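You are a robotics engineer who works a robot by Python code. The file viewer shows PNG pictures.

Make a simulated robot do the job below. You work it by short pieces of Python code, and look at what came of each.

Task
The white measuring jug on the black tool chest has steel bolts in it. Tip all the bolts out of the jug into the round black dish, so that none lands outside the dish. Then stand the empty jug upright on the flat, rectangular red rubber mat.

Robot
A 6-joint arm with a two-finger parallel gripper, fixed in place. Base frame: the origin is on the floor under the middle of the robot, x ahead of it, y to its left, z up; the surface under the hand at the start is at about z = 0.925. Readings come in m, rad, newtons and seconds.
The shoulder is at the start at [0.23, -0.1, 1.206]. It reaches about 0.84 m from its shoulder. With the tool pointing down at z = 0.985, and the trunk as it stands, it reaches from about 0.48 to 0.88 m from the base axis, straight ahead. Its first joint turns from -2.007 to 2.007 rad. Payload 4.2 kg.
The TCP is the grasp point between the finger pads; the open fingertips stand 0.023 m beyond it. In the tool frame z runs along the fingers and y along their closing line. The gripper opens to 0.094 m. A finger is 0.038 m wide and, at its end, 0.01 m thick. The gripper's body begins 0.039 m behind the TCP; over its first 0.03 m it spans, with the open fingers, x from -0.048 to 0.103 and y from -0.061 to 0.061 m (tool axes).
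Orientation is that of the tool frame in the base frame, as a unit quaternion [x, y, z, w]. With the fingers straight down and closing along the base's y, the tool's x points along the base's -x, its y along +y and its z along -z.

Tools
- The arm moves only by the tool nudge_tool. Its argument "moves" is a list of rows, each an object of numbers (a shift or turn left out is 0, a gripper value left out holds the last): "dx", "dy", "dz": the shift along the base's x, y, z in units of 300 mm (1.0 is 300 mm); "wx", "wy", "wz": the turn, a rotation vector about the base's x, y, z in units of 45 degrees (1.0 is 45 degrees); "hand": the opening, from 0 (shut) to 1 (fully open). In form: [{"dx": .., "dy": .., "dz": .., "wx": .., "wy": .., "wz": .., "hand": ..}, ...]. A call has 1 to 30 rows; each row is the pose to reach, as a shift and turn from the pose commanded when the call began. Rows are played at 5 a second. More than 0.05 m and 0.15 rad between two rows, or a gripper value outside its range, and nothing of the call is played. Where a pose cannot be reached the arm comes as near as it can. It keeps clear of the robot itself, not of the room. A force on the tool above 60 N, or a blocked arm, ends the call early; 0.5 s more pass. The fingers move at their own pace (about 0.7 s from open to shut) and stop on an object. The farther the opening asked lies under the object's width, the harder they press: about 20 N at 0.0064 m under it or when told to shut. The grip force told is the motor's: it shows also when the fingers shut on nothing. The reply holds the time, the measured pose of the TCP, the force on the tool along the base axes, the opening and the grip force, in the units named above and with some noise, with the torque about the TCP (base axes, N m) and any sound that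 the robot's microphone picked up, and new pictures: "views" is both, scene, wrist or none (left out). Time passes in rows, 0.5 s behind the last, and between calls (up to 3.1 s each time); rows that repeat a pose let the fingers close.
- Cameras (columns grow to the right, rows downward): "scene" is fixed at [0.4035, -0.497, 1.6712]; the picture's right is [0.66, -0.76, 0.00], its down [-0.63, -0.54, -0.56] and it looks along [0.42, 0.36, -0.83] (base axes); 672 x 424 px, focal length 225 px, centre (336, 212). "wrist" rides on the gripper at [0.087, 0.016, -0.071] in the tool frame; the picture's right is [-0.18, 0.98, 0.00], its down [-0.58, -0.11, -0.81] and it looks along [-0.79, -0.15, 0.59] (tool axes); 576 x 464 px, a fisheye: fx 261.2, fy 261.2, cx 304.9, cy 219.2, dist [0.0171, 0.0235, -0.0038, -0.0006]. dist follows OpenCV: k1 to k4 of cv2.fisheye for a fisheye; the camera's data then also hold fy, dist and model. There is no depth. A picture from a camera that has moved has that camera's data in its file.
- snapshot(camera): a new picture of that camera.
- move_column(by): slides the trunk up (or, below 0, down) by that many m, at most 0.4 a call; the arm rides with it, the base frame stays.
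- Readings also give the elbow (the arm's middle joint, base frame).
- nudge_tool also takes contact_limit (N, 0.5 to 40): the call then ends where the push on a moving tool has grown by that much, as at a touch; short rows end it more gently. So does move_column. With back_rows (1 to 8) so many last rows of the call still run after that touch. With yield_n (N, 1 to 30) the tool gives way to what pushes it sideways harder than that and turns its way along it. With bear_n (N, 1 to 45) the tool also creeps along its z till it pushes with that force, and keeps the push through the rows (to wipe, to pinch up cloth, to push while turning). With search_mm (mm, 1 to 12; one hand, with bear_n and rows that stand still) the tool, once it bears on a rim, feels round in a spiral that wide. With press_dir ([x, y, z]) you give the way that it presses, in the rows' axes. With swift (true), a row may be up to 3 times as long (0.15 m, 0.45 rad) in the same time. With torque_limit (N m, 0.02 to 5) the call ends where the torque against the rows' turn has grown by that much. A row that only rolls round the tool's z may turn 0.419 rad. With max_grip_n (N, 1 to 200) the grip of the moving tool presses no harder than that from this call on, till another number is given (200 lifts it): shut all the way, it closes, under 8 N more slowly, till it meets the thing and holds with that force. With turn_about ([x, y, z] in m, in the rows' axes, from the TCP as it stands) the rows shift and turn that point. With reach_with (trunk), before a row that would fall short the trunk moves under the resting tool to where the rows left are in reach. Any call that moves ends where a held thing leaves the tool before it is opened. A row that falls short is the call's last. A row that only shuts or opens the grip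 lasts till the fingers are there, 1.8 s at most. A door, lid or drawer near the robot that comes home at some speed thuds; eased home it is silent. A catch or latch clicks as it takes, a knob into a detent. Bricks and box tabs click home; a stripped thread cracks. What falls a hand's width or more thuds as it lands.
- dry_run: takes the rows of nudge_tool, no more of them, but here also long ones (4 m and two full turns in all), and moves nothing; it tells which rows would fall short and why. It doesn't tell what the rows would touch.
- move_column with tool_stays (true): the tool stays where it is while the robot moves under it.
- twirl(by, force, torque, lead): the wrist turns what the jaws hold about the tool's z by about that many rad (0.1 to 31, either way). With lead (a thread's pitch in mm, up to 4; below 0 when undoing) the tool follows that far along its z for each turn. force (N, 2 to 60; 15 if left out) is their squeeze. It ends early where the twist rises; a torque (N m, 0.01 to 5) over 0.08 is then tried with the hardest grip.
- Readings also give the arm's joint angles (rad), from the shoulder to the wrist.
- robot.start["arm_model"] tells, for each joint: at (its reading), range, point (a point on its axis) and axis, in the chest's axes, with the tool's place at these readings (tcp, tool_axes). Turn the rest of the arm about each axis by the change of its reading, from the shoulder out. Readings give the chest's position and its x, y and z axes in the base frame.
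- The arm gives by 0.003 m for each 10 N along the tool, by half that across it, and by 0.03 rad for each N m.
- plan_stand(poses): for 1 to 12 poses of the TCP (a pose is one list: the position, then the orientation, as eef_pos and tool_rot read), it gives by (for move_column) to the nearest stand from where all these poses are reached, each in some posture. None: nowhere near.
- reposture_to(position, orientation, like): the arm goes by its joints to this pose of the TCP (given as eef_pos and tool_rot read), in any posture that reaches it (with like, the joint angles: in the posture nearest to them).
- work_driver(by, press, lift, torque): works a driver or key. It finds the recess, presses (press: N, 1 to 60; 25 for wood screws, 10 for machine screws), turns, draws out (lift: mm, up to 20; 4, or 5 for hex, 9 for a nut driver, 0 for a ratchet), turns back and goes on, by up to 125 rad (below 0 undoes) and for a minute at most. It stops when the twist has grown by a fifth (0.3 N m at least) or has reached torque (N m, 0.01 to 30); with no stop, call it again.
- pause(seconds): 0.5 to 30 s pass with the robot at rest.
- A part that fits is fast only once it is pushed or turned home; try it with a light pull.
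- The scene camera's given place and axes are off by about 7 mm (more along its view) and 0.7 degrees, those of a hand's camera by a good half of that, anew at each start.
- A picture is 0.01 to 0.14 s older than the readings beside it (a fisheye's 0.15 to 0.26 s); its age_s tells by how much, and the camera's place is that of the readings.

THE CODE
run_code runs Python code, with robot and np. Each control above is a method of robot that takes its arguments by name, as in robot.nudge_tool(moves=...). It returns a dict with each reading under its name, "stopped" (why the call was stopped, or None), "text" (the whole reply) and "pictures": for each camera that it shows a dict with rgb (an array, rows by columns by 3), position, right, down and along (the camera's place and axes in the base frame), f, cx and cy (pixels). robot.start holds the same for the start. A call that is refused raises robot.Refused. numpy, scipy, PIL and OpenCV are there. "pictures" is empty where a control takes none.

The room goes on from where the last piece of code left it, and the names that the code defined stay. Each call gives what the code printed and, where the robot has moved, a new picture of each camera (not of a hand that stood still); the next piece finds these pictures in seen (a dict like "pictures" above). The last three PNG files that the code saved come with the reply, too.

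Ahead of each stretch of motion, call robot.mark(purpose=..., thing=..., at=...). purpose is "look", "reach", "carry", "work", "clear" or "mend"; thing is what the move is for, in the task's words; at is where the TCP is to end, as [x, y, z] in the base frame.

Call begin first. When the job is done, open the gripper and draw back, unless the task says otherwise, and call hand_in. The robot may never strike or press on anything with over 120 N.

Request:
begin()

```text
The code runs in /workdir/runs/start0.
time_s: 0.0
eef_pos: [0.5917, -0.0821, 1.2783]
tool_rot: [0.001, 1.0, 0.001, 0.004]
force: [-0.2, -0.3, -0.2]
ft_torque: [0.0, 0.02, 0.01]
opening: 0.0943
finger_force: 0.0
joint angles: [0.07, 0.089, 0.0, 1.936, -0.065, 1.112, -0.01]
elbow: [0.2959, -0.1057, 1.5504]
trunk travel left (down, up): [-0.801, 0.189]
chest position: [0.2296, 0.0326, 1.2093]
chest axes: [[1.0, 0.0, 0.0002], [0.0, 0.9997, -0.0264], [-0.0002, 0.0264, 0.9997]]
at 0 s; pictures: scene, wrist
```

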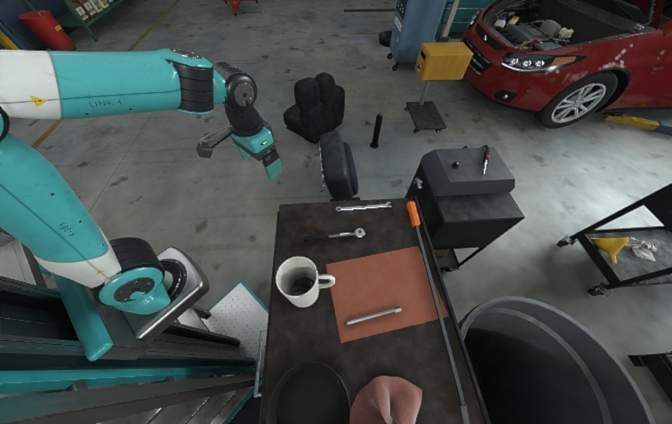

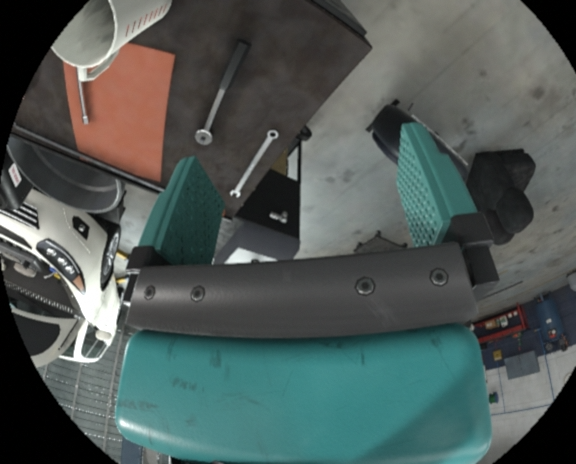

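```python
from PIL import Image
import cv2
print(robot.start.keys())
for k,v in robot.start.items():
    if k!='pictures': print(k,v)
P=robot.start['pictures']
for c,p in P.items():
    print(c,{k:v for k,v in p.items() if k!='rgb'})
def crop(p,box,s,name):
    im=Image.fromarray(p['rgb'] if isinstance(p,dict) else p).crop(box)
    im=im.resize((int(im.width*s),int(im.height*s)),Image.LANCZOS); im.save(name)
crop(P['scene'],(240,180,500,424),4.5,'a.png')
crop(P['wrist'],(0,0,380,240),3,'b.png')
```

```text
dict_keys(['stopped', 'text', 'time_s', 'eef_pos', 'tool_rot', 'force', 'ft_torque', 'opening', 'finger_force', 'joint angles', 'elbow', 'trunk travel left (down, up)', 'chest position', 'chest axes', 'pictures', 'arm_model'])
stopped None
text time_s: 0.0
eef_pos: [0.5917, -0.0821, 1.2783]
tool_rot: [0.001, 1.0, 0.001, 0.004]
force: [-0.2, -0.3, -0.2]
ft_torque: [0.0, 0.02, 0.01]
opening: 0.0943
finger_force: 0.0
joint angles: [0.07, 0.089, 0.0, 1.936, -0.065, 1.112, -0.01]
elbow: [0.2959, -0.1057, 1.5504]
trunk travel left (down, up): [-0.801, 0.189]
chest position: [0.2296, 0.0326, 1.2093]
chest axes: [[1.0, 0.0, 0.0002], [0.0, 0.9997, -0.0264], [-0.0002, 0.0264, 0.9997]]
time_s 0.0
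eef_pos [0.5917, -0.0821, 1.2783]
tool_rot [0.001, 1.0, 0.001, 0.004]
force [-0.2, -0.3, -0.2]
ft_torque [0.0, 0.02, 0.01]
opening 0.0943
finger_force 0.0
joint angles [0.07, 0.089, 0.0, 1.936, -0.065, 1.112, -0.01]
elbow [0.2959, -0.1057, 1.5504]
trunk travel left (down, up) [-0.801, 0.189]
chest position [0.2296, 0.0326, 1.2093]
chest axes [[1.0, 0.0, 0.0002], [0.0, 0.9997, -0.0264], [-0.0002, 0.0264, 0.9997]]
arm_model {'at': [0.06981, 0.08901, 0.0, 1.93505, -0.06388, 1.11247, -0.011], 'range': [[-1.95477, 1.95477], [-0.31416, 2.70526], [0.0, 0.0], [0.03491, 2.56563], [-1.46608, 1.46608], [-2.00713, 2.00713], [-3.00197, 3.00197]], 'point': [[0.0002, -0.129, -0.1074], [0.0002, -0.1317, -0.0075], [0.0095, -0.1351, 0.097], [0.0675, -0.1455, 0.3374], [0.2935, -0.1594, 0.2673], [0.3619, -0.1585, 0.2341], [0.3623, -0.1547, 0.1642]], 'axis': [[-0.0002, 0.0264, -0.9997], [0.0697, 0.9972, 0.0263], [0.0, 0.0, 0.0], [0.0697, 0.9972, 0.0263], [-0.4369, 0.0542, -0.8979], [0.0124, 0.9984, 0.0543], [0.0061, 0.0542, -0.9985]], 'slides': [False, False, False, False, False, False, False], 'tcp': [0.3629, -0.1489, 0.0574], 'tool_axes': [[-1.0, 0.0017, -0.006], [0.0014, 0.9985, 0.0542], [0.0061, 0.0542, -0.9985]]}
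scene {'position': array([ 0.4035, -0.497 ,  1.6712]), 'right': array([ 0.6553, -0.7554,  0.    ]), 'down': array([-0.6277, -0.5445, -0.5564]), 'along': array([ 0.4203,  0.3646, -0.8309]), 'f': 225.2, 'cx': 336.0, 'cy': 212.0, 'age_s': 0.116}
wrist {'position': array([ 0.5077, -0.0654,  1.3492]), 'right': array([0.1841, 0.9829, 0.0027]), 'down': array([ 0.5765, -0.1103,  0.8096]), 'along': array([ 0.7961, -0.1474, -0.5869]), 'f': 261.2, 'cx': 304.9, 'cy': 219.2, 'fy': 261.2, 'dist': array([ 0.0171,  0.0235, -0.0038, -0.0006]), 'model': 'fisheye', 'age_s': 0.214}
at 0 s; pictures: a.png, b.png
```

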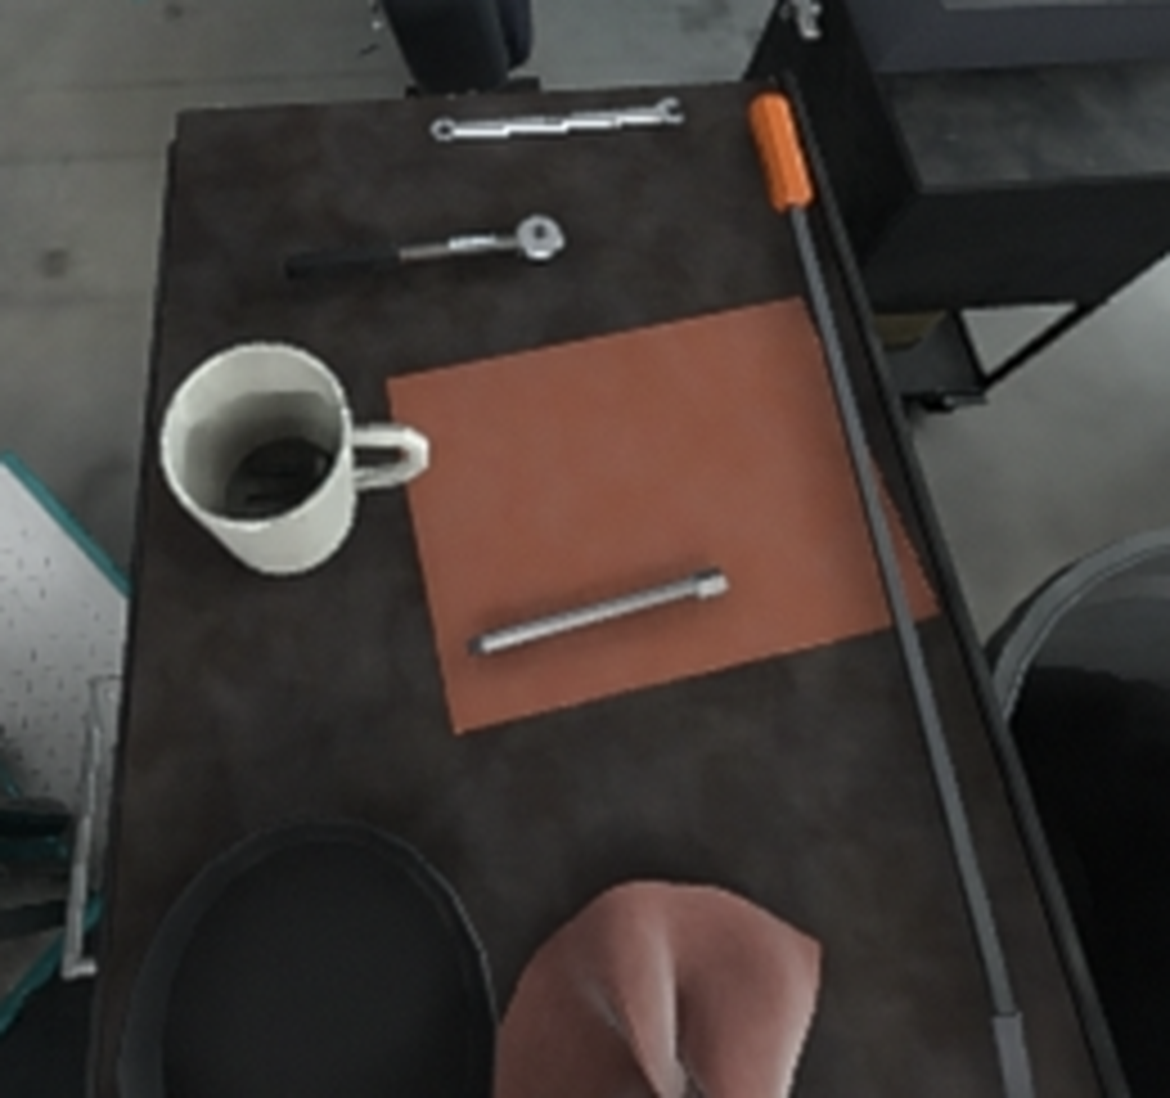

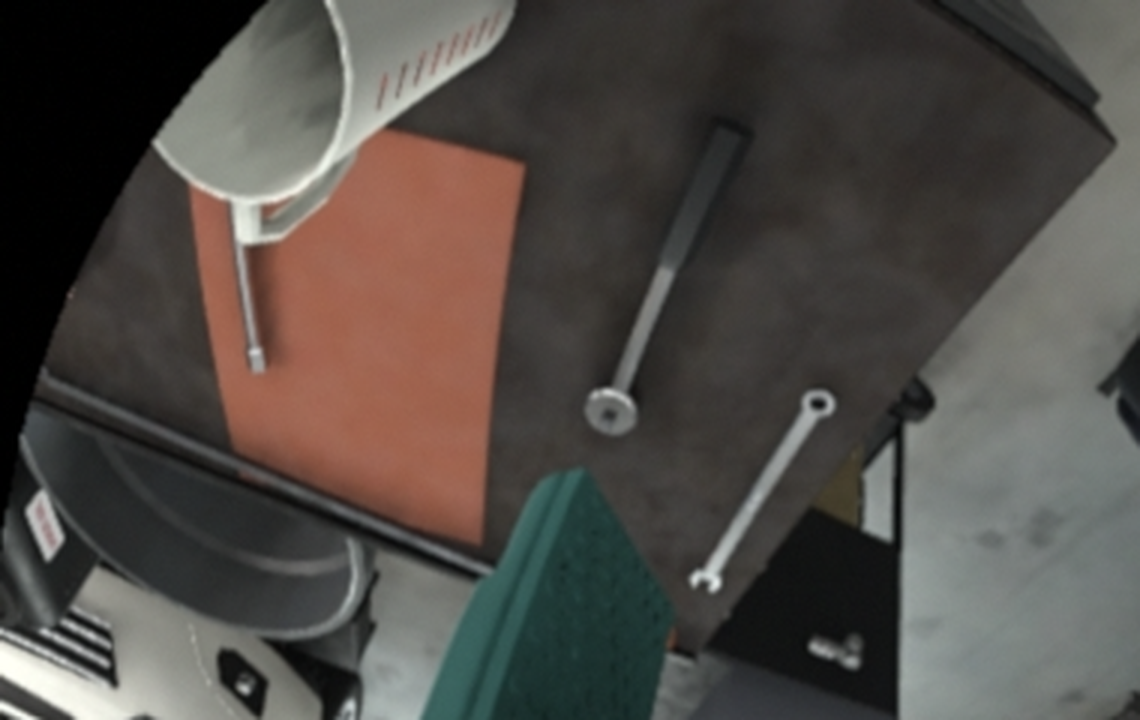

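```python
from scipy.spatial.transform import Rotation as Rot
from scipy.optimize import least_squares
np.set_printoptions(precision=4,suppress=True)
def Rc(p): return np.array([p['right'],p['down'],p['along']]).T
def ray(p,u,v):
    x=(u-p['cx'])/p['f']; y=(v-p['cy'])/p['f']
    if p.get('model')=='fisheye':
        td=np.hypot(x,y); k=p['dist']; t=td
        for _ in range(30):
            t=td/(1+k[0]*t**2+k[1]*t**4+k[2]*t**6+k[3]*t**8)
        d=np.array([np.sin(t)*x/td,np.sin(t)*y/td,np.cos(t)])
    else: d=np.array([x,y,1.])
    d=Rc(p)@d; return d/np.linalg.norm(d)
def proj(p,X):
    X=np.atleast_2d(X); q=(X-p['position'])@Rc(p)
    if p.get('model')=='fisheye':
        r=np.hypot(q[:,0],q[:,1]); t=np.arctan2(r,q[:,2]); k=p['dist']
        td=t*(1+k[0]*t**2+k[1]*t**4+k[2]*t**6+k[3]*t**8)
        return np.c_[p['cx']+p['f']*td*q[:,0]/r,p['cy']+p['f']*td*q[:,1]/r]
    return np.c_[p['cx']+p['f']*q[:,0]/q[:,2],p['cy']+p['f']*q[:,1]/q[:,2]]
def onz(p,u,v,z):
    d=ray(p,u,v); return p['position']+d*(z-p['position'][2])/d[2]
def tri(obs):
    A=np.zeros((3,3));b=np.zeros(3)
    for p,u,v in obs:
        d=ray(p,u,v);M=np.eye(3)-np.outer(d,d);A+=M;b+=M@p['position']
    X=np.linalg.solve(A,b)
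    return X,[round(float(np.linalg.norm(np.cross(X-p['position'],ray(p,u,v)))),4) for p,u,v in obs]
S0=P['scene'];W0=P['wrist']
sa=lambda x,y:(240+x/4.5,180+y/4.5)
wb=lambda x,y:(x/3,y/3)
for n,a,b in [('mat TL',(387,380),(526,163)),('ratchet',(540,236),(610,412)),('ring',(444,129),(818,403)),('open',(672,111),(706,580)),('corner',(180,112),(1115,143)),('ext',(727,580),(259,372)),('handle',(428,445),(250,243))]:
    print(n,tri([(S0,*sa(*a)),(W0,*wb(*b))]),onz(S0,*sa(*a),.925),onz(W0,*wb(*b),.925))
def avg(cam,n=8):
    ps=[robot.snapshot(camera=cam)['pictures'][cam] for _ in range(n)]
    p=dict(ps[-1]); p['rgb']=np.mean([q['rgb'].astype(float) for q in ps],0).astype(np.uint8)
    for k in ['position','right','down','along']: p[k]=np.mean([q[k] for q in ps],0)
    return p
S0=avg('scene',6);W0=avg('wrist',6)
def ortho(p,z,name,x0=0.1,x1=1.1,y0=-1.0,y1=0.0,res=1000,gam=0.6):
    xs=np.linspace(x1,x0,res);ys=np.linspace(y1,y0,res)
    Y,X=np.meshgrid(ys,xs)
    uv=proj(p,np.c_[X.ravel(),Y.ravel(),np.full(X.size,z)]).astype(np.float32)-0.5
    im=cv2.remap(p['rgb'],uv[:,0].reshape(res,res),uv[:,1].reshape(res,res),cv2.INTER_CUBIC)
    im=(255*(im/255.)**gam).astype(np.uint8)
    for x in np.arange(np.ceil(x0*10)/10,x1,0.1):
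        r=int((x1-x)/(x1-x0)*res);cv2.line(im,(0,r),(res,r),(0,255,255),1);cv2.putText(im,'x%.1f'%x,(2,r-3),0,0.5,(255,255,0))
    for y in np.arange(np.ceil(y0*10)/10,y1,0.1):
        c=int((y1-y)/(y1-y0)*res);cv2.line(im,(c,0),(c,res),(0,255,255),1);cv2.putText(im,'y%.1f'%y,(c+2,12),0,0.5,(255,255,0))
    Image.fromarray(im).save(name)
ortho(S0,.925,'o.png')
crop(S0,(265,245,345,320),12,'a.png')
crop(W0,(40,0,190,100),7,'b.png')
```

```text
mat TL (array([ 0.5867, -0.2901,  0.939 ]), [0.0035, 0.0035]) [ 0.5939 -0.2862  0.925 ] [ 0.5858 -0.297   0.925 ]
ratchet (array([ 0.752 , -0.3068,  0.9531]), [0.004, 0.004]) [ 0.7702 -0.2983  0.925 ] [ 0.7643 -0.3232  0.925 ]
ring (array([ 0.7857, -0.1768,  0.943 ]), [0.0045, 0.0045]) [ 0.8002 -0.1671  0.925 ] [ 0.7924 -0.1818  0.925 ]
open (array([ 0.9366, -0.315 ,  0.937 ]), [0.0044, 0.0044]) [ 0.9506 -0.3102  0.925 ] [ 0.9428 -0.3217  0.925 ]
corner (array([0.6481, 0.0142, 0.9401]), [0.0043, 0.0043]) [0.6578 0.0256 0.925 ] [0.6485 0.0169 0.925 ]
ext (array([ 0.6333, -0.5577,  0.9455]), [0.0014, 0.0014]) [ 0.6412 -0.5594  0.925 ] [ 0.6381 -0.5822  0.925 ]
handle (array([ 0.5416, -0.3705,  1.0599]), [0.0038, 0.0038]) [ 0.5767 -0.3428  0.925 ] [ 0.5518 -0.511   0.925 ]
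at 0 s; pictures: o.png, a.png, b.png
```

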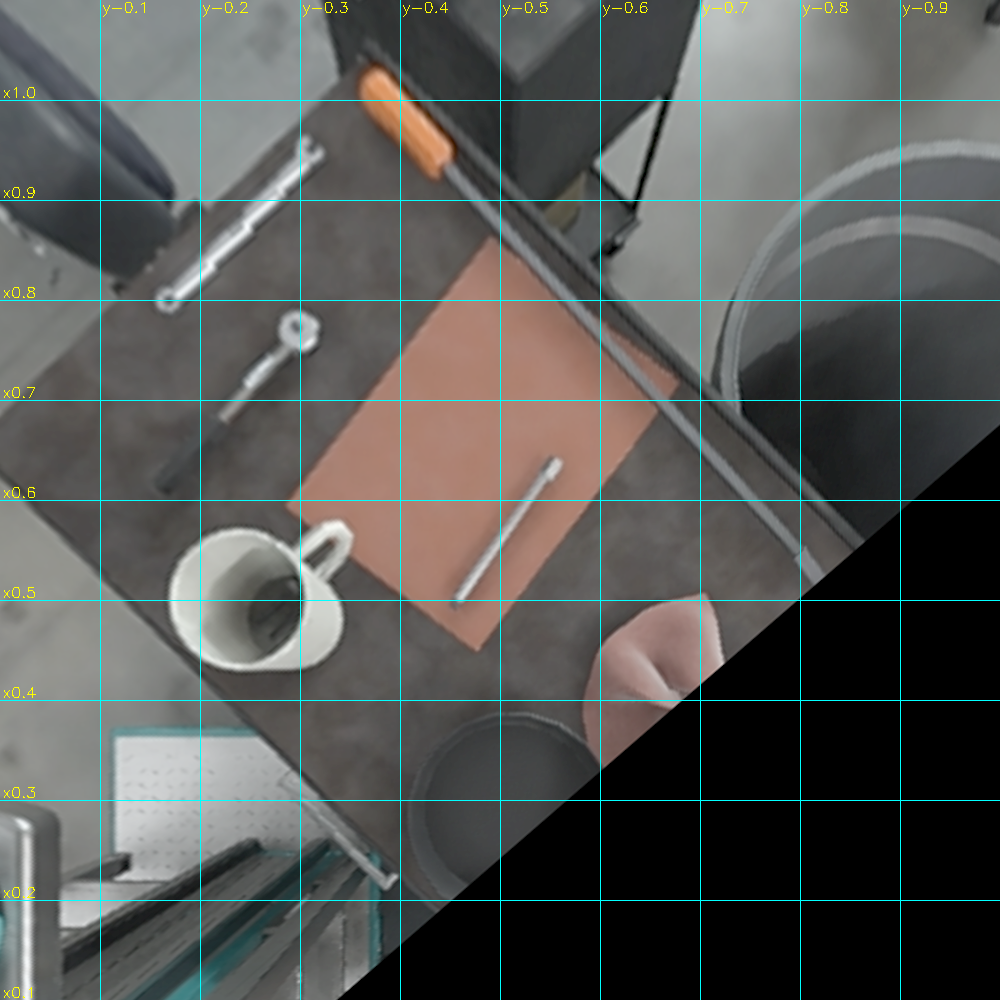

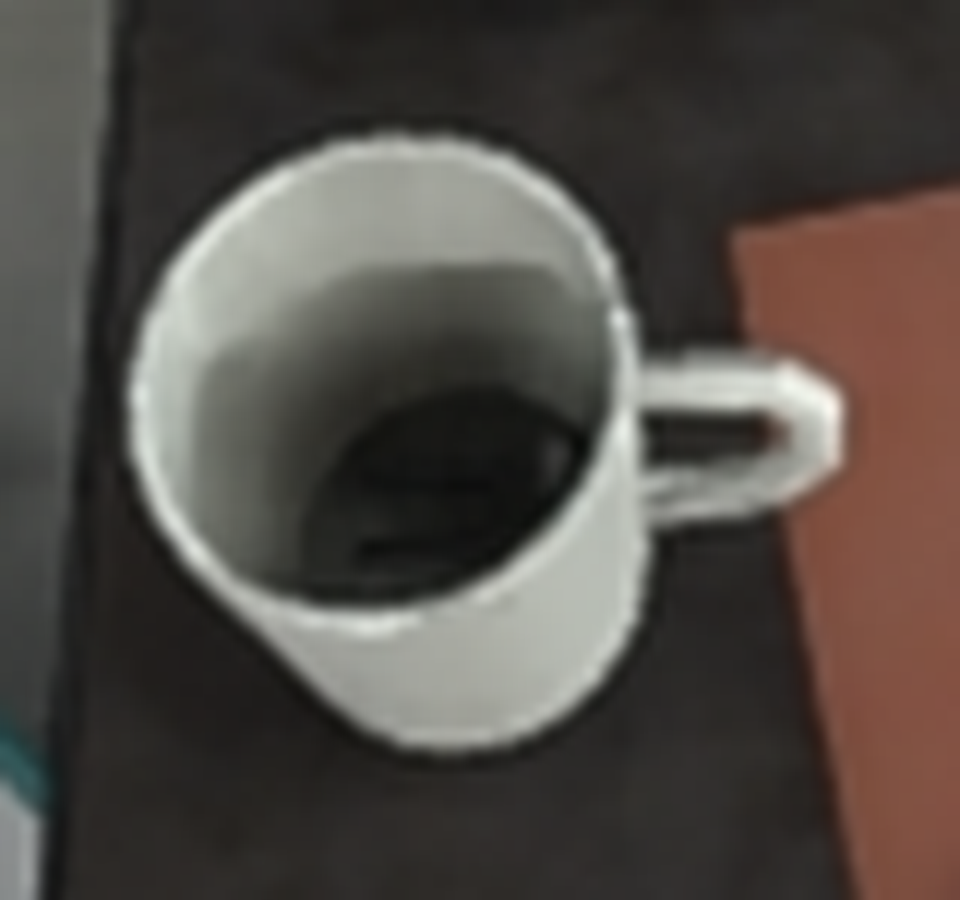

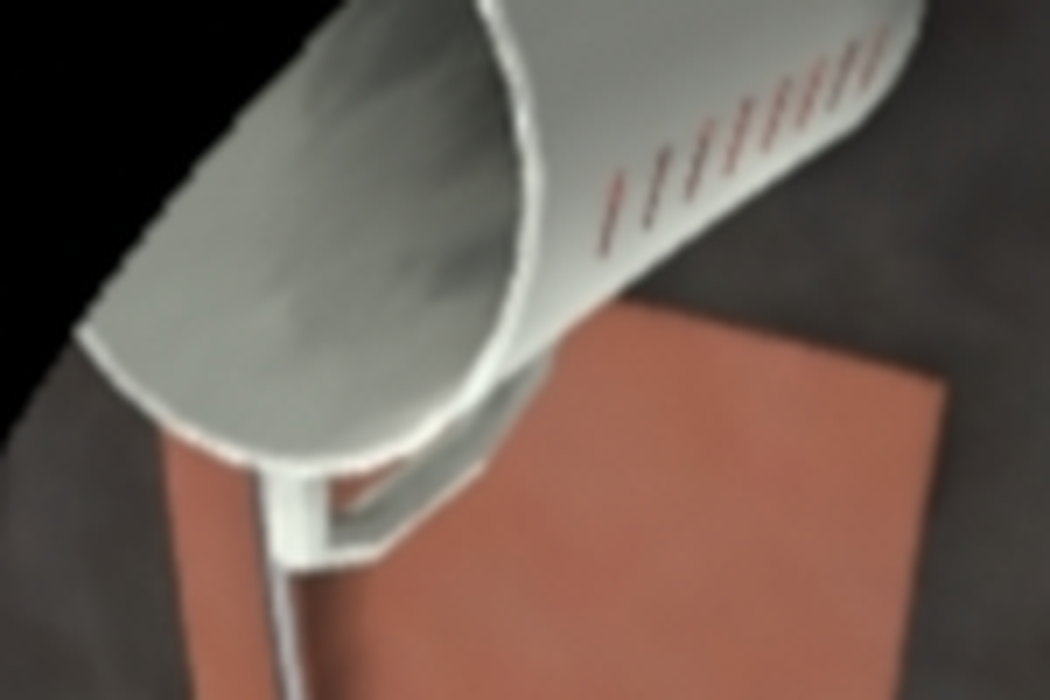

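```python
def adj(p,x):
    q=dict(p);R=Rc(p)@Rot.from_rotvec(x[3:6]).as_matrix()
    q['position']=p['position']+Rc(p)@x[:3];q['right'],q['down'],q['along']=R.T;return q
sa2=lambda x,y:(265+x/12,245+y/12)
wb2=lambda x,y:(40+x/7,y/7)
pairs=[(sa2(728,232),wb2(947,384),.928),(sa(540,236),wb(610,412),.942),(sa(444,129),wb(818,403),.929),(sa(672,111),wb(706,580),.929),(sa(180,112),wb(1115,143),.925),(sa(727,580),wb(259,372),.936)]
def res(x):
    s=adj(S0,x[:6]);w=adj(W0,x[6:12]);r=[]
    for a,b,z in pairs:
        r+=list((onz(s,*a,z+x[12])-onz(w,*b,z+x[12]))[:2]/0.002)
    r+=list(x[:3]/np.array([.004,.004,.007]))+list(x[3:6]/.007)+list(x[6:9]/.003)+list(x[9:12]/.005)+[x[12]/.003]
    return r
f=least_squares(res,np.zeros(13));cal=f.x;print(cal,np.round(f.fun,1))
S=adj(S0,cal[:6]);W=adj(W0,cal[6:12])
rimS=[sa2(*p) for p in [(400,133),(300,152),(200,235),(142,340),(130,410),(150,510),(215,590),(290,625),(370,635),(480,605),(580,520),(635,410),(636,320),(590,215),(500,150)]]
rimW=[wb2(*p) for p in [(495,0),(530,100),(543,200),(525,310),(490,390),(420,448),(320,476),(240,467),(150,420),(80,340)]]
def r2(x):
    return [np.linalg.norm(onz(c,*u,x[2])[:2]-x[:2])-x[3] for c,us in ((S,rimS),(W,rimW)) for u in us]
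f=least_squares(r2,[.48,-.3,1.07,.055]);print(f.x,f.fun)
jug=f.x
for p in [(460,755),(380,740),(560,725),(635,630)]:
    X=onz(S,*sa2(*p),.925);print(X,np.linalg.norm(X[:2]-jug[:2]))
for p in [(925,20),(900,80),(860,130)]:
    X=onz(W,*wb2(*p),.925);print(X,np.linalg.norm(X[:2]-jug[:2]))
print(tri([(S,*sa2(812,368)),(W,*wb2(325,568))]))
print(tri([(S,*sa2(840,440)),(W,*wb2(380,557))]))
for p in [(645,385),(810,385)]: print(onz(S,*sa2(*p),1.06))
for p in [(298,478),(303,566)]: print(onz(W,*wb2(*p),1.06))
g=dict(S);g['rgb']=(255*np.clip(S['rgb']/110.,0,1)**0.8).astype(np.uint8)
crop(g,(250,345,380,424),8,'a.png')
crop(S,(0,30,300,424),2.5,'b.png')
```

```text
[ 0.0016  0.0022 -0.001  -0.0074 -0.002  -0.0021  0.0014 -0.0006  0.0004
 -0.001  -0.0001  0.0025  0.0013] [-0.   0.1  0.4  0.4  0.   1.2  0.4 -0.2  0.2 -1.  -1.  -0.1  0.4  0.5
 -0.1 -1.1 -0.3 -0.3  0.5 -0.2  0.1 -0.2 -0.   0.5  0.4]
[ 0.4744 -0.3013  1.0861  0.0548] [ 0.0007  0.0015 -0.0006 -0.0004  0.0001  0.0006  0.0005  0.      0.0001
 -0.     -0.0002  0.001   0.001   0.0013  0.001  -0.0006 -0.0008 -0.0004
 -0.0005  0.0001 -0.0011 -0.0014 -0.0007 -0.0002 -0.0009]
[ 0.4383 -0.334   0.925 ] 0.04875323729627222
[ 0.4272 -0.3158  0.925 ] 0.049381978731731446
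[ 0.4605 -0.3484  0.925 ] 0.04909751838214865
[ 0.4904 -0.3467  0.925 ] 0.04814718029252123
[ 0.5046 -0.2628  0.925 ] 0.04887070728545444
[ 0.5148 -0.2739  0.925 ] 0.048790585291344606
[ 0.5216 -0.2879  0.925 ] 0.04903231866941934
(array([ 0.5419, -0.3646,  1.0571]), [0.0013, 0.0013])
(array([ 0.5444, -0.3753,  1.0306]), [0.0035, 0.0035])
[ 0.5147 -0.3393  1.06  ]
[ 0.5393 -0.3675  1.06  ]
[ 0.5225 -0.3543  1.06  ]
[ 0.5376 -0.366   1.06  ]
at 0 s; pictures: a.png, b.png
```

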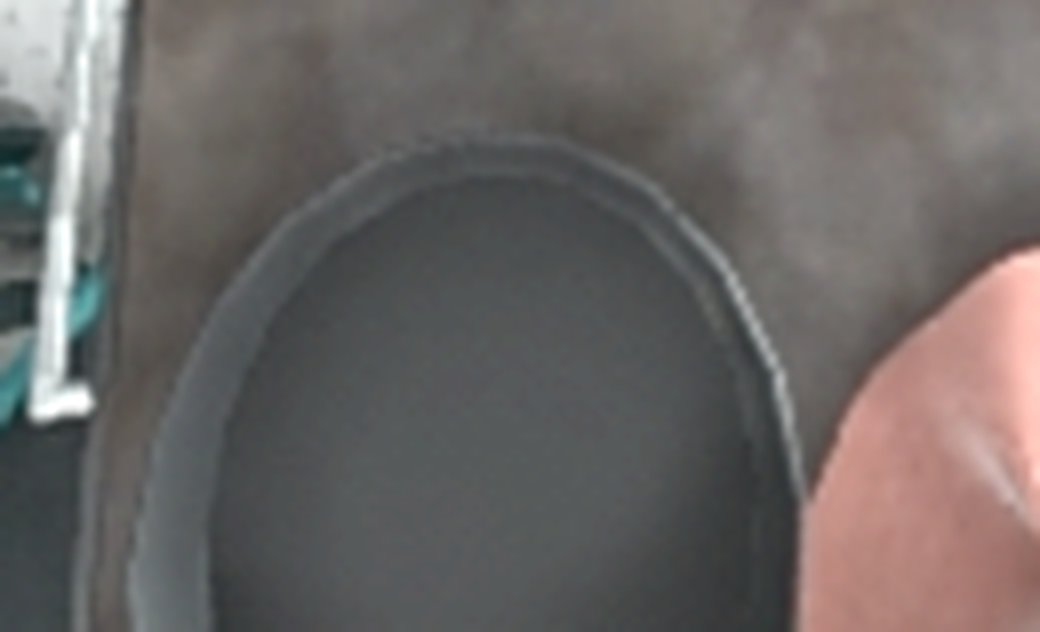

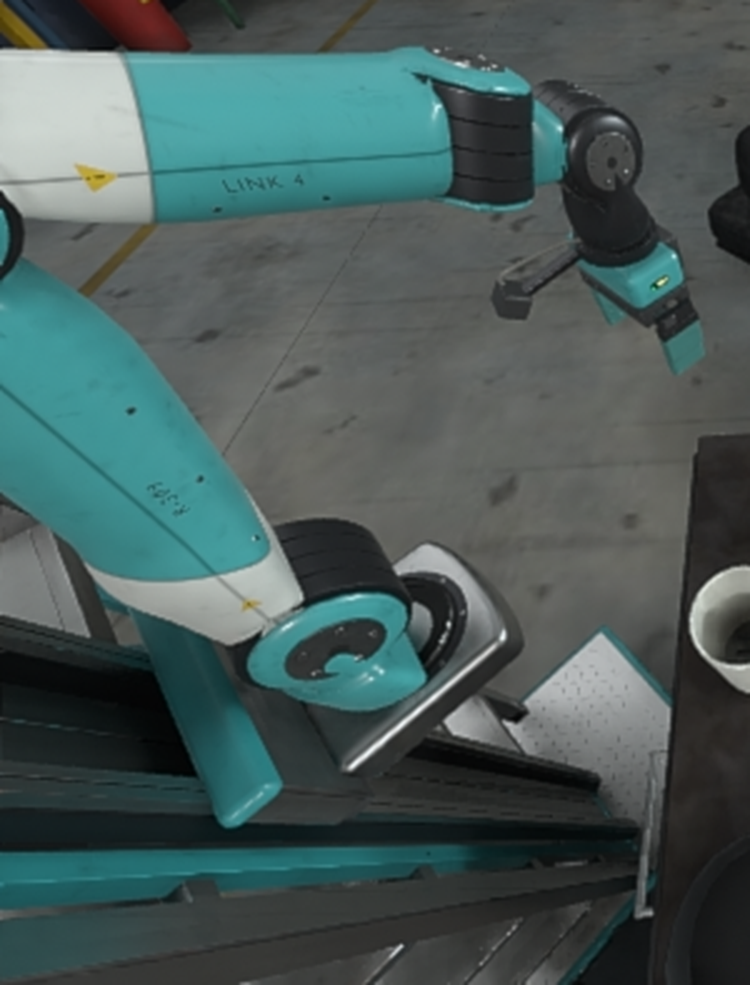

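```python
sd=lambda x,y:(250+x/8,345+y/8)
drim=[sd(*p) for p in [(130,580),(150,460),(210,320),(300,210),(400,150),(480,133),(565,145),(655,192),(725,270),(778,375),(805,490)]]
dfl=[sd(*p) for p in [(212,600),(215,480),(245,360),(310,255),(400,195),(490,175),(570,185),(645,232),(710,315),(750,420),(760,520)]]
def r3(x):
    return [np.linalg.norm(onz(S,*u,x[2])[:2]-x[:2])-x[3] for u in drim]+[np.linalg.norm(onz(S,*u,.929)[:2]-x[:2])-x[4] for u in dfl]
f=least_squares(r3,[.29,-.51,.96,.1,.09]);print(f.x,f.fun);dish=f.x
def planeview(p,az,off,name=None,c=None):
    c=jug[:2] if c is None else c
    h=np.array([np.cos(az),np.sin(az),0]);t=np.array([-h[1],h[0],0])
    rs=np.arange(0.02,0.14,0.0002);zs=np.arange(1.10,0.92,-0.0002)
    Rr,Z=np.meshgrid(rs,zs)
    X=np.r_[c,0]+Rr.reshape(-1,1)*h+off*t+Z.reshape(-1,1)*np.array([0,0,1])
    uv=proj(p,X).astype(np.float32)-0.5
    im=cv2.remap(p['rgb'],uv[:,0].reshape(Z.shape),uv[:,1].reshape(Z.shape),cv2.INTER_CUBIC)
    for r in np.arange(0.02,0.14,0.02):
        cc=int((r-.02)/.0002);cv2.line(im,(cc,0),(cc,900),(0,255,255),1);cv2.putText(im,'%.2f'%r,(cc+2,12),0,0.45,(255,255,0))
    for z in np.arange(0.94,1.1,0.02):
        cc=int((1.1-z)/.0002);cv2.line(im,(0,cc),(600,cc),(0,255,255),1);cv2.putText(im,'%.2f'%z,(2,cc-2),0,0.45,(255,255,0))
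    return im
az=np.radians(-45.5)
Image.fromarray(np.hstack([planeview(S,az,-0.007),planeview(W,az,0.007)])).save('a.png')
```

```text
[ 0.285  -0.5173  0.9735  0.0978  0.0863] [ 0.0005 -0.     -0.0008 -0.0006 -0.0004 -0.0001 -0.0003  0.0001 -0.0001
  0.0004  0.0011 -0.0013 -0.0008  0.0013  0.0025  0.0004 -0.0006 -0.0001
 -0.0007 -0.0007 -0.0001  0.0001]
at 0 s; pictures: a.png
```

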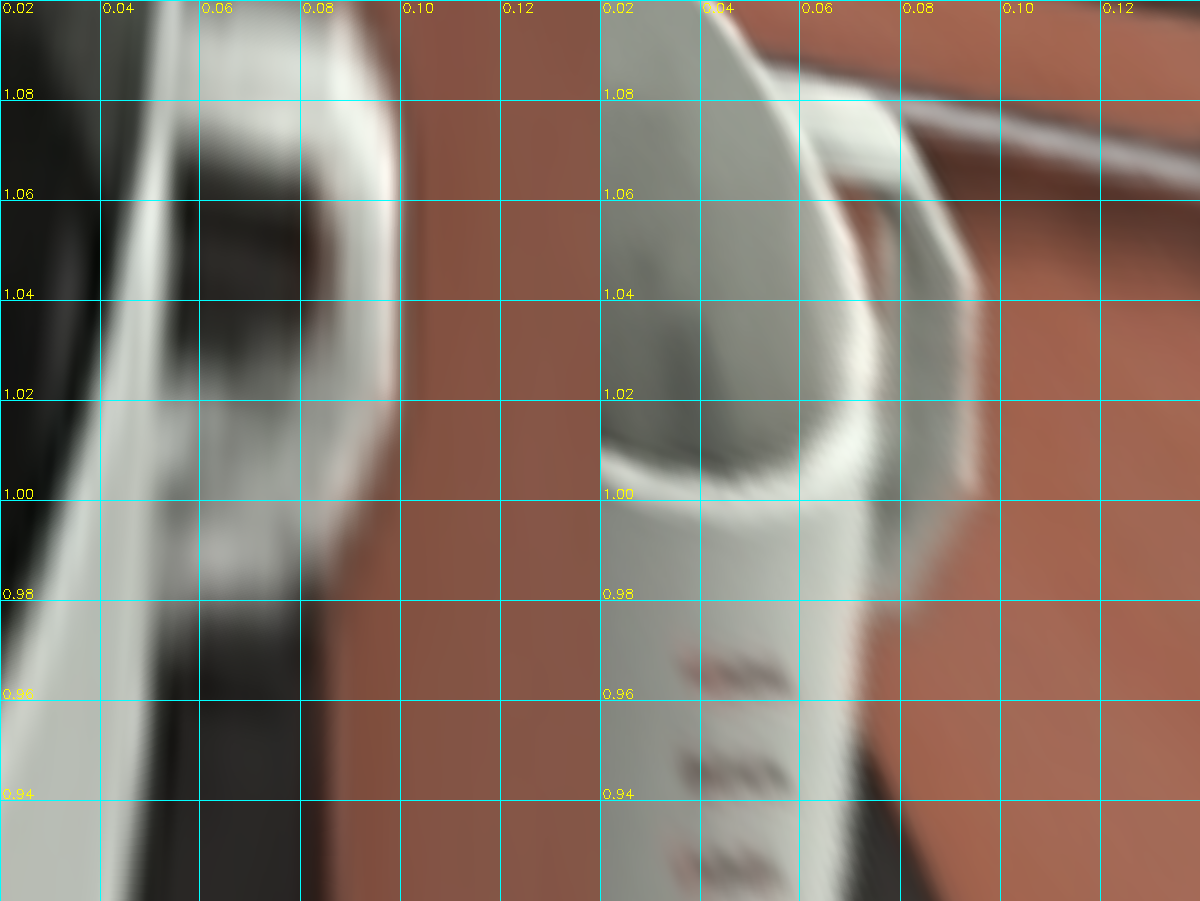

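```python
AM=robot.start['arm_model'];CH=np.array(robot.start['chest position']);CA=np.array(robot.start['chest axes']).T
def fk(q,dz=0,allp=False):
    R=np.eye(3);t=np.zeros(3);pts=[]
    for i in range(7):
        p=np.array(AM['point'][i]);pts.append(R@p+t)
        if i==2: continue
        Ri=Rot.from_rotvec(np.array(AM['axis'][i])*(q[i]-AM['at'][i])).as_matrix()
        t=t+R@(p-Ri@p);R=R@Ri
    o=CH+[0,0,dz]
    X=o+CA@(R@np.array(AM['tcp'])+t);Rt=CA@R@np.array(AM['tool_axes']).T
    return (X,Rt,[o+CA@p for p in pts]) if allp else (X,Rt)
print(fk(robot.start['joint angles']))
idx=[0,1,3,4,5,6];lo=np.array(AM['range'])[idx,0];hi=np.array(AM['range'])[idx,1]
def ik(X,R,q0,dz=0):
    def r(x):
        q=np.zeros(7);q[idx]=x;a,b=fk(q,dz);return np.r_[a-X,0.2*Rot.from_matrix(b@R.T).as_rotvec()]
    f=least_squares(r,np.clip(np.array(q0)[idx],lo+1e-4,hi-1e-4),bounds=(lo,hi));q=np.zeros(7);q[idx]=f.x;return q,np.linalg.norm(f.fun)
# jug frame: x to the handle, z up, origin at the middle of its bottom
def Rj(az,tilt): return (Rot.from_euler('z',az,degrees=True)*Rot.from_euler('y',-tilt,degrees=True)).as_matrix()
def Rg(al):
    a=np.radians(al);return np.array([[-np.cos(a),0,np.sin(a)],[0,1,0],[-np.sin(a),0,-np.cos(a)]]).T
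G=np.array([.091,0,.100]);LIP=np.array([-.054,0,.161])
for al in (40,50):
  for dz in (0,-.1,-.18):
    print('alpha',al,'dz',dz);q=robot.start['joint angles']
    L=[('grasp',np.r_[jug[:2],.925]+Rj(-44,0)@G,Rj(-44,0)@Rg(al))]
    for tl,zl in ((45,1.10),(80,1.02),(105,.985),(125,.99),(135,1.02)):
        R=Rj(-80,tl);lip=np.r_[dish[:2],zl]+Rj(-80,0)@[.03,0,0]
        L.append((tl,lip+R@(G-LIP),R@Rg(al)))
    L.append(('mat',np.array([.66,-.44,.928])+Rj(-40,0)@G,Rj(-40,0)@Rg(al)))
    for n,X,R in L:
        q,e=ik(X,R,q,dz);print('  ',n,X,np.round(q,2),round(e,4))
R0=Rot.from_quat(robot.start['tool_rot']).as_matrix();X0=np.array(robot.start['eef_pos'])
for (u,v),y in [((195,156),-.047),((225,207),-.047),((214,260),-.047),((158,262),-.047),((403,124),.047),((397,182),.047),((416,246),.047),((452,217),.047)]:
    d=R0.T@ray(W,u,v);o=R0.T@(W['position']-X0);print(o+d*(y-o[1])/d[1])
print(onz(S,95,360,1.1),onz(S,140,340,1.1),onz(S,208,288,1.1))
```

```text
(array([ 0.5923, -0.1146,  1.2704]), array([[-1.    ,  0.0016,  0.0058],
       [ 0.0017,  0.9996,  0.0284],
       [-0.0058,  0.0284, -0.9996]]))
alpha 40 dz 0
   grasp [ 0.5399 -0.3645  1.025 ] [ 0.74  0.94  0.    1.55 -0.1   1.35  0.12] 0.0
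   45 [ 0.3155 -0.6903  1.1594] [ 1.43  0.82  0.    1.13 -0.01  1.1  -0.03] 0.0
   80 [ 0.305  -0.6308  1.1522] [ 1.44  0.48  0.    1.95 -0.03  0.01 -0.04] 0.0
   105 [ 0.2939 -0.5679  1.1408] [ 1.48  0.46  0.    2.39 -0.12 -0.84 -0.12] 0.0
   125 [ 0.2845 -0.5142  1.1438] [ 1.39  0.64  0.    2.57  0.25 -1.55  0.25] 0.0138
   135 [ 0.2799 -0.4884  1.1657] [ 1.44  0.73  0.    2.57  0.16 -1.88  0.16] 0.0352
   mat [ 0.7297 -0.4985  1.028 ] [ 0.67  1.49  0.    0.22  0.03  1.9  -0.  ] 0.0724
alpha 40 dz -0.1
   grasp [ 0.5399 -0.3645  1.025 ] [ 0.76  0.75  0.    1.54 -0.27  1.55  0.27] 0.0
   45 [ 0.3155 -0.6903  1.1594] [ 1.43  0.77  0.    0.9  -0.02  1.38 -0.02] 0.0
   80 [ 0.305  -0.6308  1.1522] [ 1.45  0.32  0.    1.83 -0.03  0.3  -0.03] 0.0
   105 [ 0.2939 -0.5679  1.1408] [ 1.47  0.18  0.    2.32 -0.08 -0.49 -0.07] 0.0
   125 [ 0.2845 -0.5142  1.1438] [ 1.56  0.22  0.    2.57 -0.34 -1.08 -0.32] 0.0122
   135 [ 0.2799 -0.4884  1.1657] [ 1.44  0.2   0.    2.57 -0.02 -1.26 -0.02] 0.0401
   mat [ 0.7297 -0.4985  1.028 ] [ 0.67  1.34  0.    0.26  0.02  2.01 -0.  ] 0.0759
alpha 40 dz -0.18
   grasp [ 0.5399 -0.3645  1.025 ] [ 0.67  0.64  0.    1.46  0.37  1.75 -0.29] 0.0
   45 [ 0.3155 -0.6903  1.1594] [ 1.43  0.87  0.    0.45  0.02  1.73 -0.04] 0.0
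   80 [ 0.305  -0.6308  1.1522] [ 1.45  0.24  0.    1.67 -0.04  0.53 -0.02] 0.0
   105 [ 0.2939 -0.5679  1.1408] [ 1.47  0.02  0.    2.2  -0.07 -0.21 -0.05] 0.0
   125 [ 0.2845 -0.5142  1.1438] [ 1.53 -0.05  0.    2.51 -0.19 -0.79 -0.15] 0.0
   135 [ 0.2799 -0.4884  1.1657] [ 1.58 -0.09  0.    2.57 -0.31 -0.95 -0.25] 0.0102
   mat [ 0.7297 -0.4985  1.028 ] [0.67 1.18 0.   0.36 0.02 2.01 0.  ] 0.0885
alpha 50 dz 0
   grasp [ 0.5399 -0.3645  1.025 ] [ 0.76  1.04  0.    1.42 -0.3   1.56  0.31] 0.0
   45 [ 0.3155 -0.6903  1.1594] [ 1.42  0.94  0.    0.9   0.01  1.39 -0.04] 0.0
   80 [ 0.305  -0.6308  1.1522] [ 1.44  0.5   0.    1.84 -0.02  0.28 -0.03] 0.0
   105 [ 0.2939 -0.5679  1.1408] [ 1.47  0.41  0.    2.33 -0.07 -0.55 -0.08] 0.0
   125 [ 0.2845 -0.5142  1.1438] [ 1.55  0.5   0.    2.57 -0.37 -1.19 -0.39] 0.0133
   135 [ 0.2799 -0.4884  1.1657] [ 1.39  0.57  0.    2.57  0.24 -1.49  0.24] 0.0432
   mat [ 0.7297 -0.4985  1.028 ] [ 0.67  1.51  0.    0.22  0.03  2.   -0.01] 0.0938
alpha 50 dz -0.1
   grasp [ 0.5399 -0.3645  1.025 ] [ 0.66  0.86  0.    1.42  0.47  1.76 -0.39] 0.0
   45 [ 0.3155 -0.6903  1.1594] [ 1.43  0.95  0.    0.56 -0.02  1.72 -0.01] 0.0
   80 [ 0.305  -0.6308  1.1522] [ 1.44  0.36  0.    1.7  -0.03  0.56 -0.03] 0.0
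   105 [ 0.2939 -0.5679  1.1408] [ 1.47  0.16  0.    2.24 -0.06 -0.21 -0.05] 0.0
   125 [ 0.2845 -0.5142  1.1438] [ 1.53  0.11  0.    2.56 -0.19 -0.83 -0.17] 0.0
   135 [ 0.2799 -0.4884  1.1657] [ 1.55  0.06  0.    2.57 -0.24 -0.89 -0.21] 0.029
   mat [ 0.7297 -0.4985  1.028 ] [ 0.67  1.3   0.    0.37  0.03  2.01 -0.  ] 0.0985
alpha 50 dz -0.18
   grasp [ 0.5399 -0.3645  1.025 ] [ 0.7   0.72  0.    1.38  0.15  1.91 -0.1 ] 0.0
   45 [ 0.3155 -0.6903  1.1594] [ 1.43  0.99  0.    0.22 -0.01  1.96 -0.02] 0.0182
   80 [ 0.305  -0.6308  1.1522] [ 1.28  0.85  0.    0.4   1.47  1.53 -1.36] 0.0536
   105 [ 0.2939 -0.5679  1.1408] [ 1.28  0.8   0.    0.38  1.47  1.52 -1.36] 0.1564
   125 [ 0.2845 -0.5142  1.1438] [ 1.51 -0.11  0.    2.44 -0.12 -0.5  -0.09] 0.0
   135 [ 0.2799 -0.4884  1.1657] [ 1.55 -0.18  0.    2.54 -0.2  -0.7  -0.14] 0.0
   mat [ 0.7297 -0.4985  1.028 ] [ 0.67  1.15  0.    0.46  0.02  2.01 -0.  ] 0.1125
[ 0.0191 -0.047   0.0217]
[-0.0185 -0.047   0.0201]
[-0.0187 -0.047  -0.0135]
[ 0.0184 -0.047  -0.034 ]
[0.0221 0.047  0.0171]
[-0.013   0.047   0.0178]
[-0.0118  0.047  -0.0198]
[ 0.0276  0.047  -0.0338]
[ 0.0673 -0.1142  1.1   ] [ 0.1462 -0.1485  1.1   ] [ 0.3067 -0.1612  1.1   ]
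at 0 s; pictures: none, as the robot has not moved
```

```python
X,Rt,pts=fk(robot.start['joint angles'],0,True)
im=cv2.resize(S['rgb'][:380,:340],None,fx=3,fy=3,interpolation=cv2.INTER_CUBIC)
for p in pts+[X]:
    u=proj(S,p)[0]*3;cv2.circle(im,(int(u[0]),int(u[1])),4,(255,0,0),-1)
def fingers(X,R,w=.057):
    return [[X+R@np.array([sx*.019,sy*w,z]) for sx,z in ((-1,-.02),(-1,.023),(1,.023),(1,-.02))] for sy in (-1,1)]
for XX,RR,col in ((X,Rt,(255,0,0)),(X0,R0,(255,255,0))):
    for fpts in fingers(XX,RR):
        cv2.polylines(im,[(proj(S,np.array(fpts))*3).astype(np.int32)],False,col,1)
u=proj(S,W['position'])[0]*3;cv2.circle(im,(int(u[0]),int(u[1])),4,(255,255,0),-1)
Image.fromarray(im).save('a.png')
crop(im,(540,150,900,580),2.5,'b.png')
r=robot.snapshot(camera='scene');print(r['text'])
print(robot.dry_run(moves=[{'dz':-0.1}])['text'])
```

```text
taken
every row is in reach
at 0 s; pictures: scene, wrist, a.png, b.png
```

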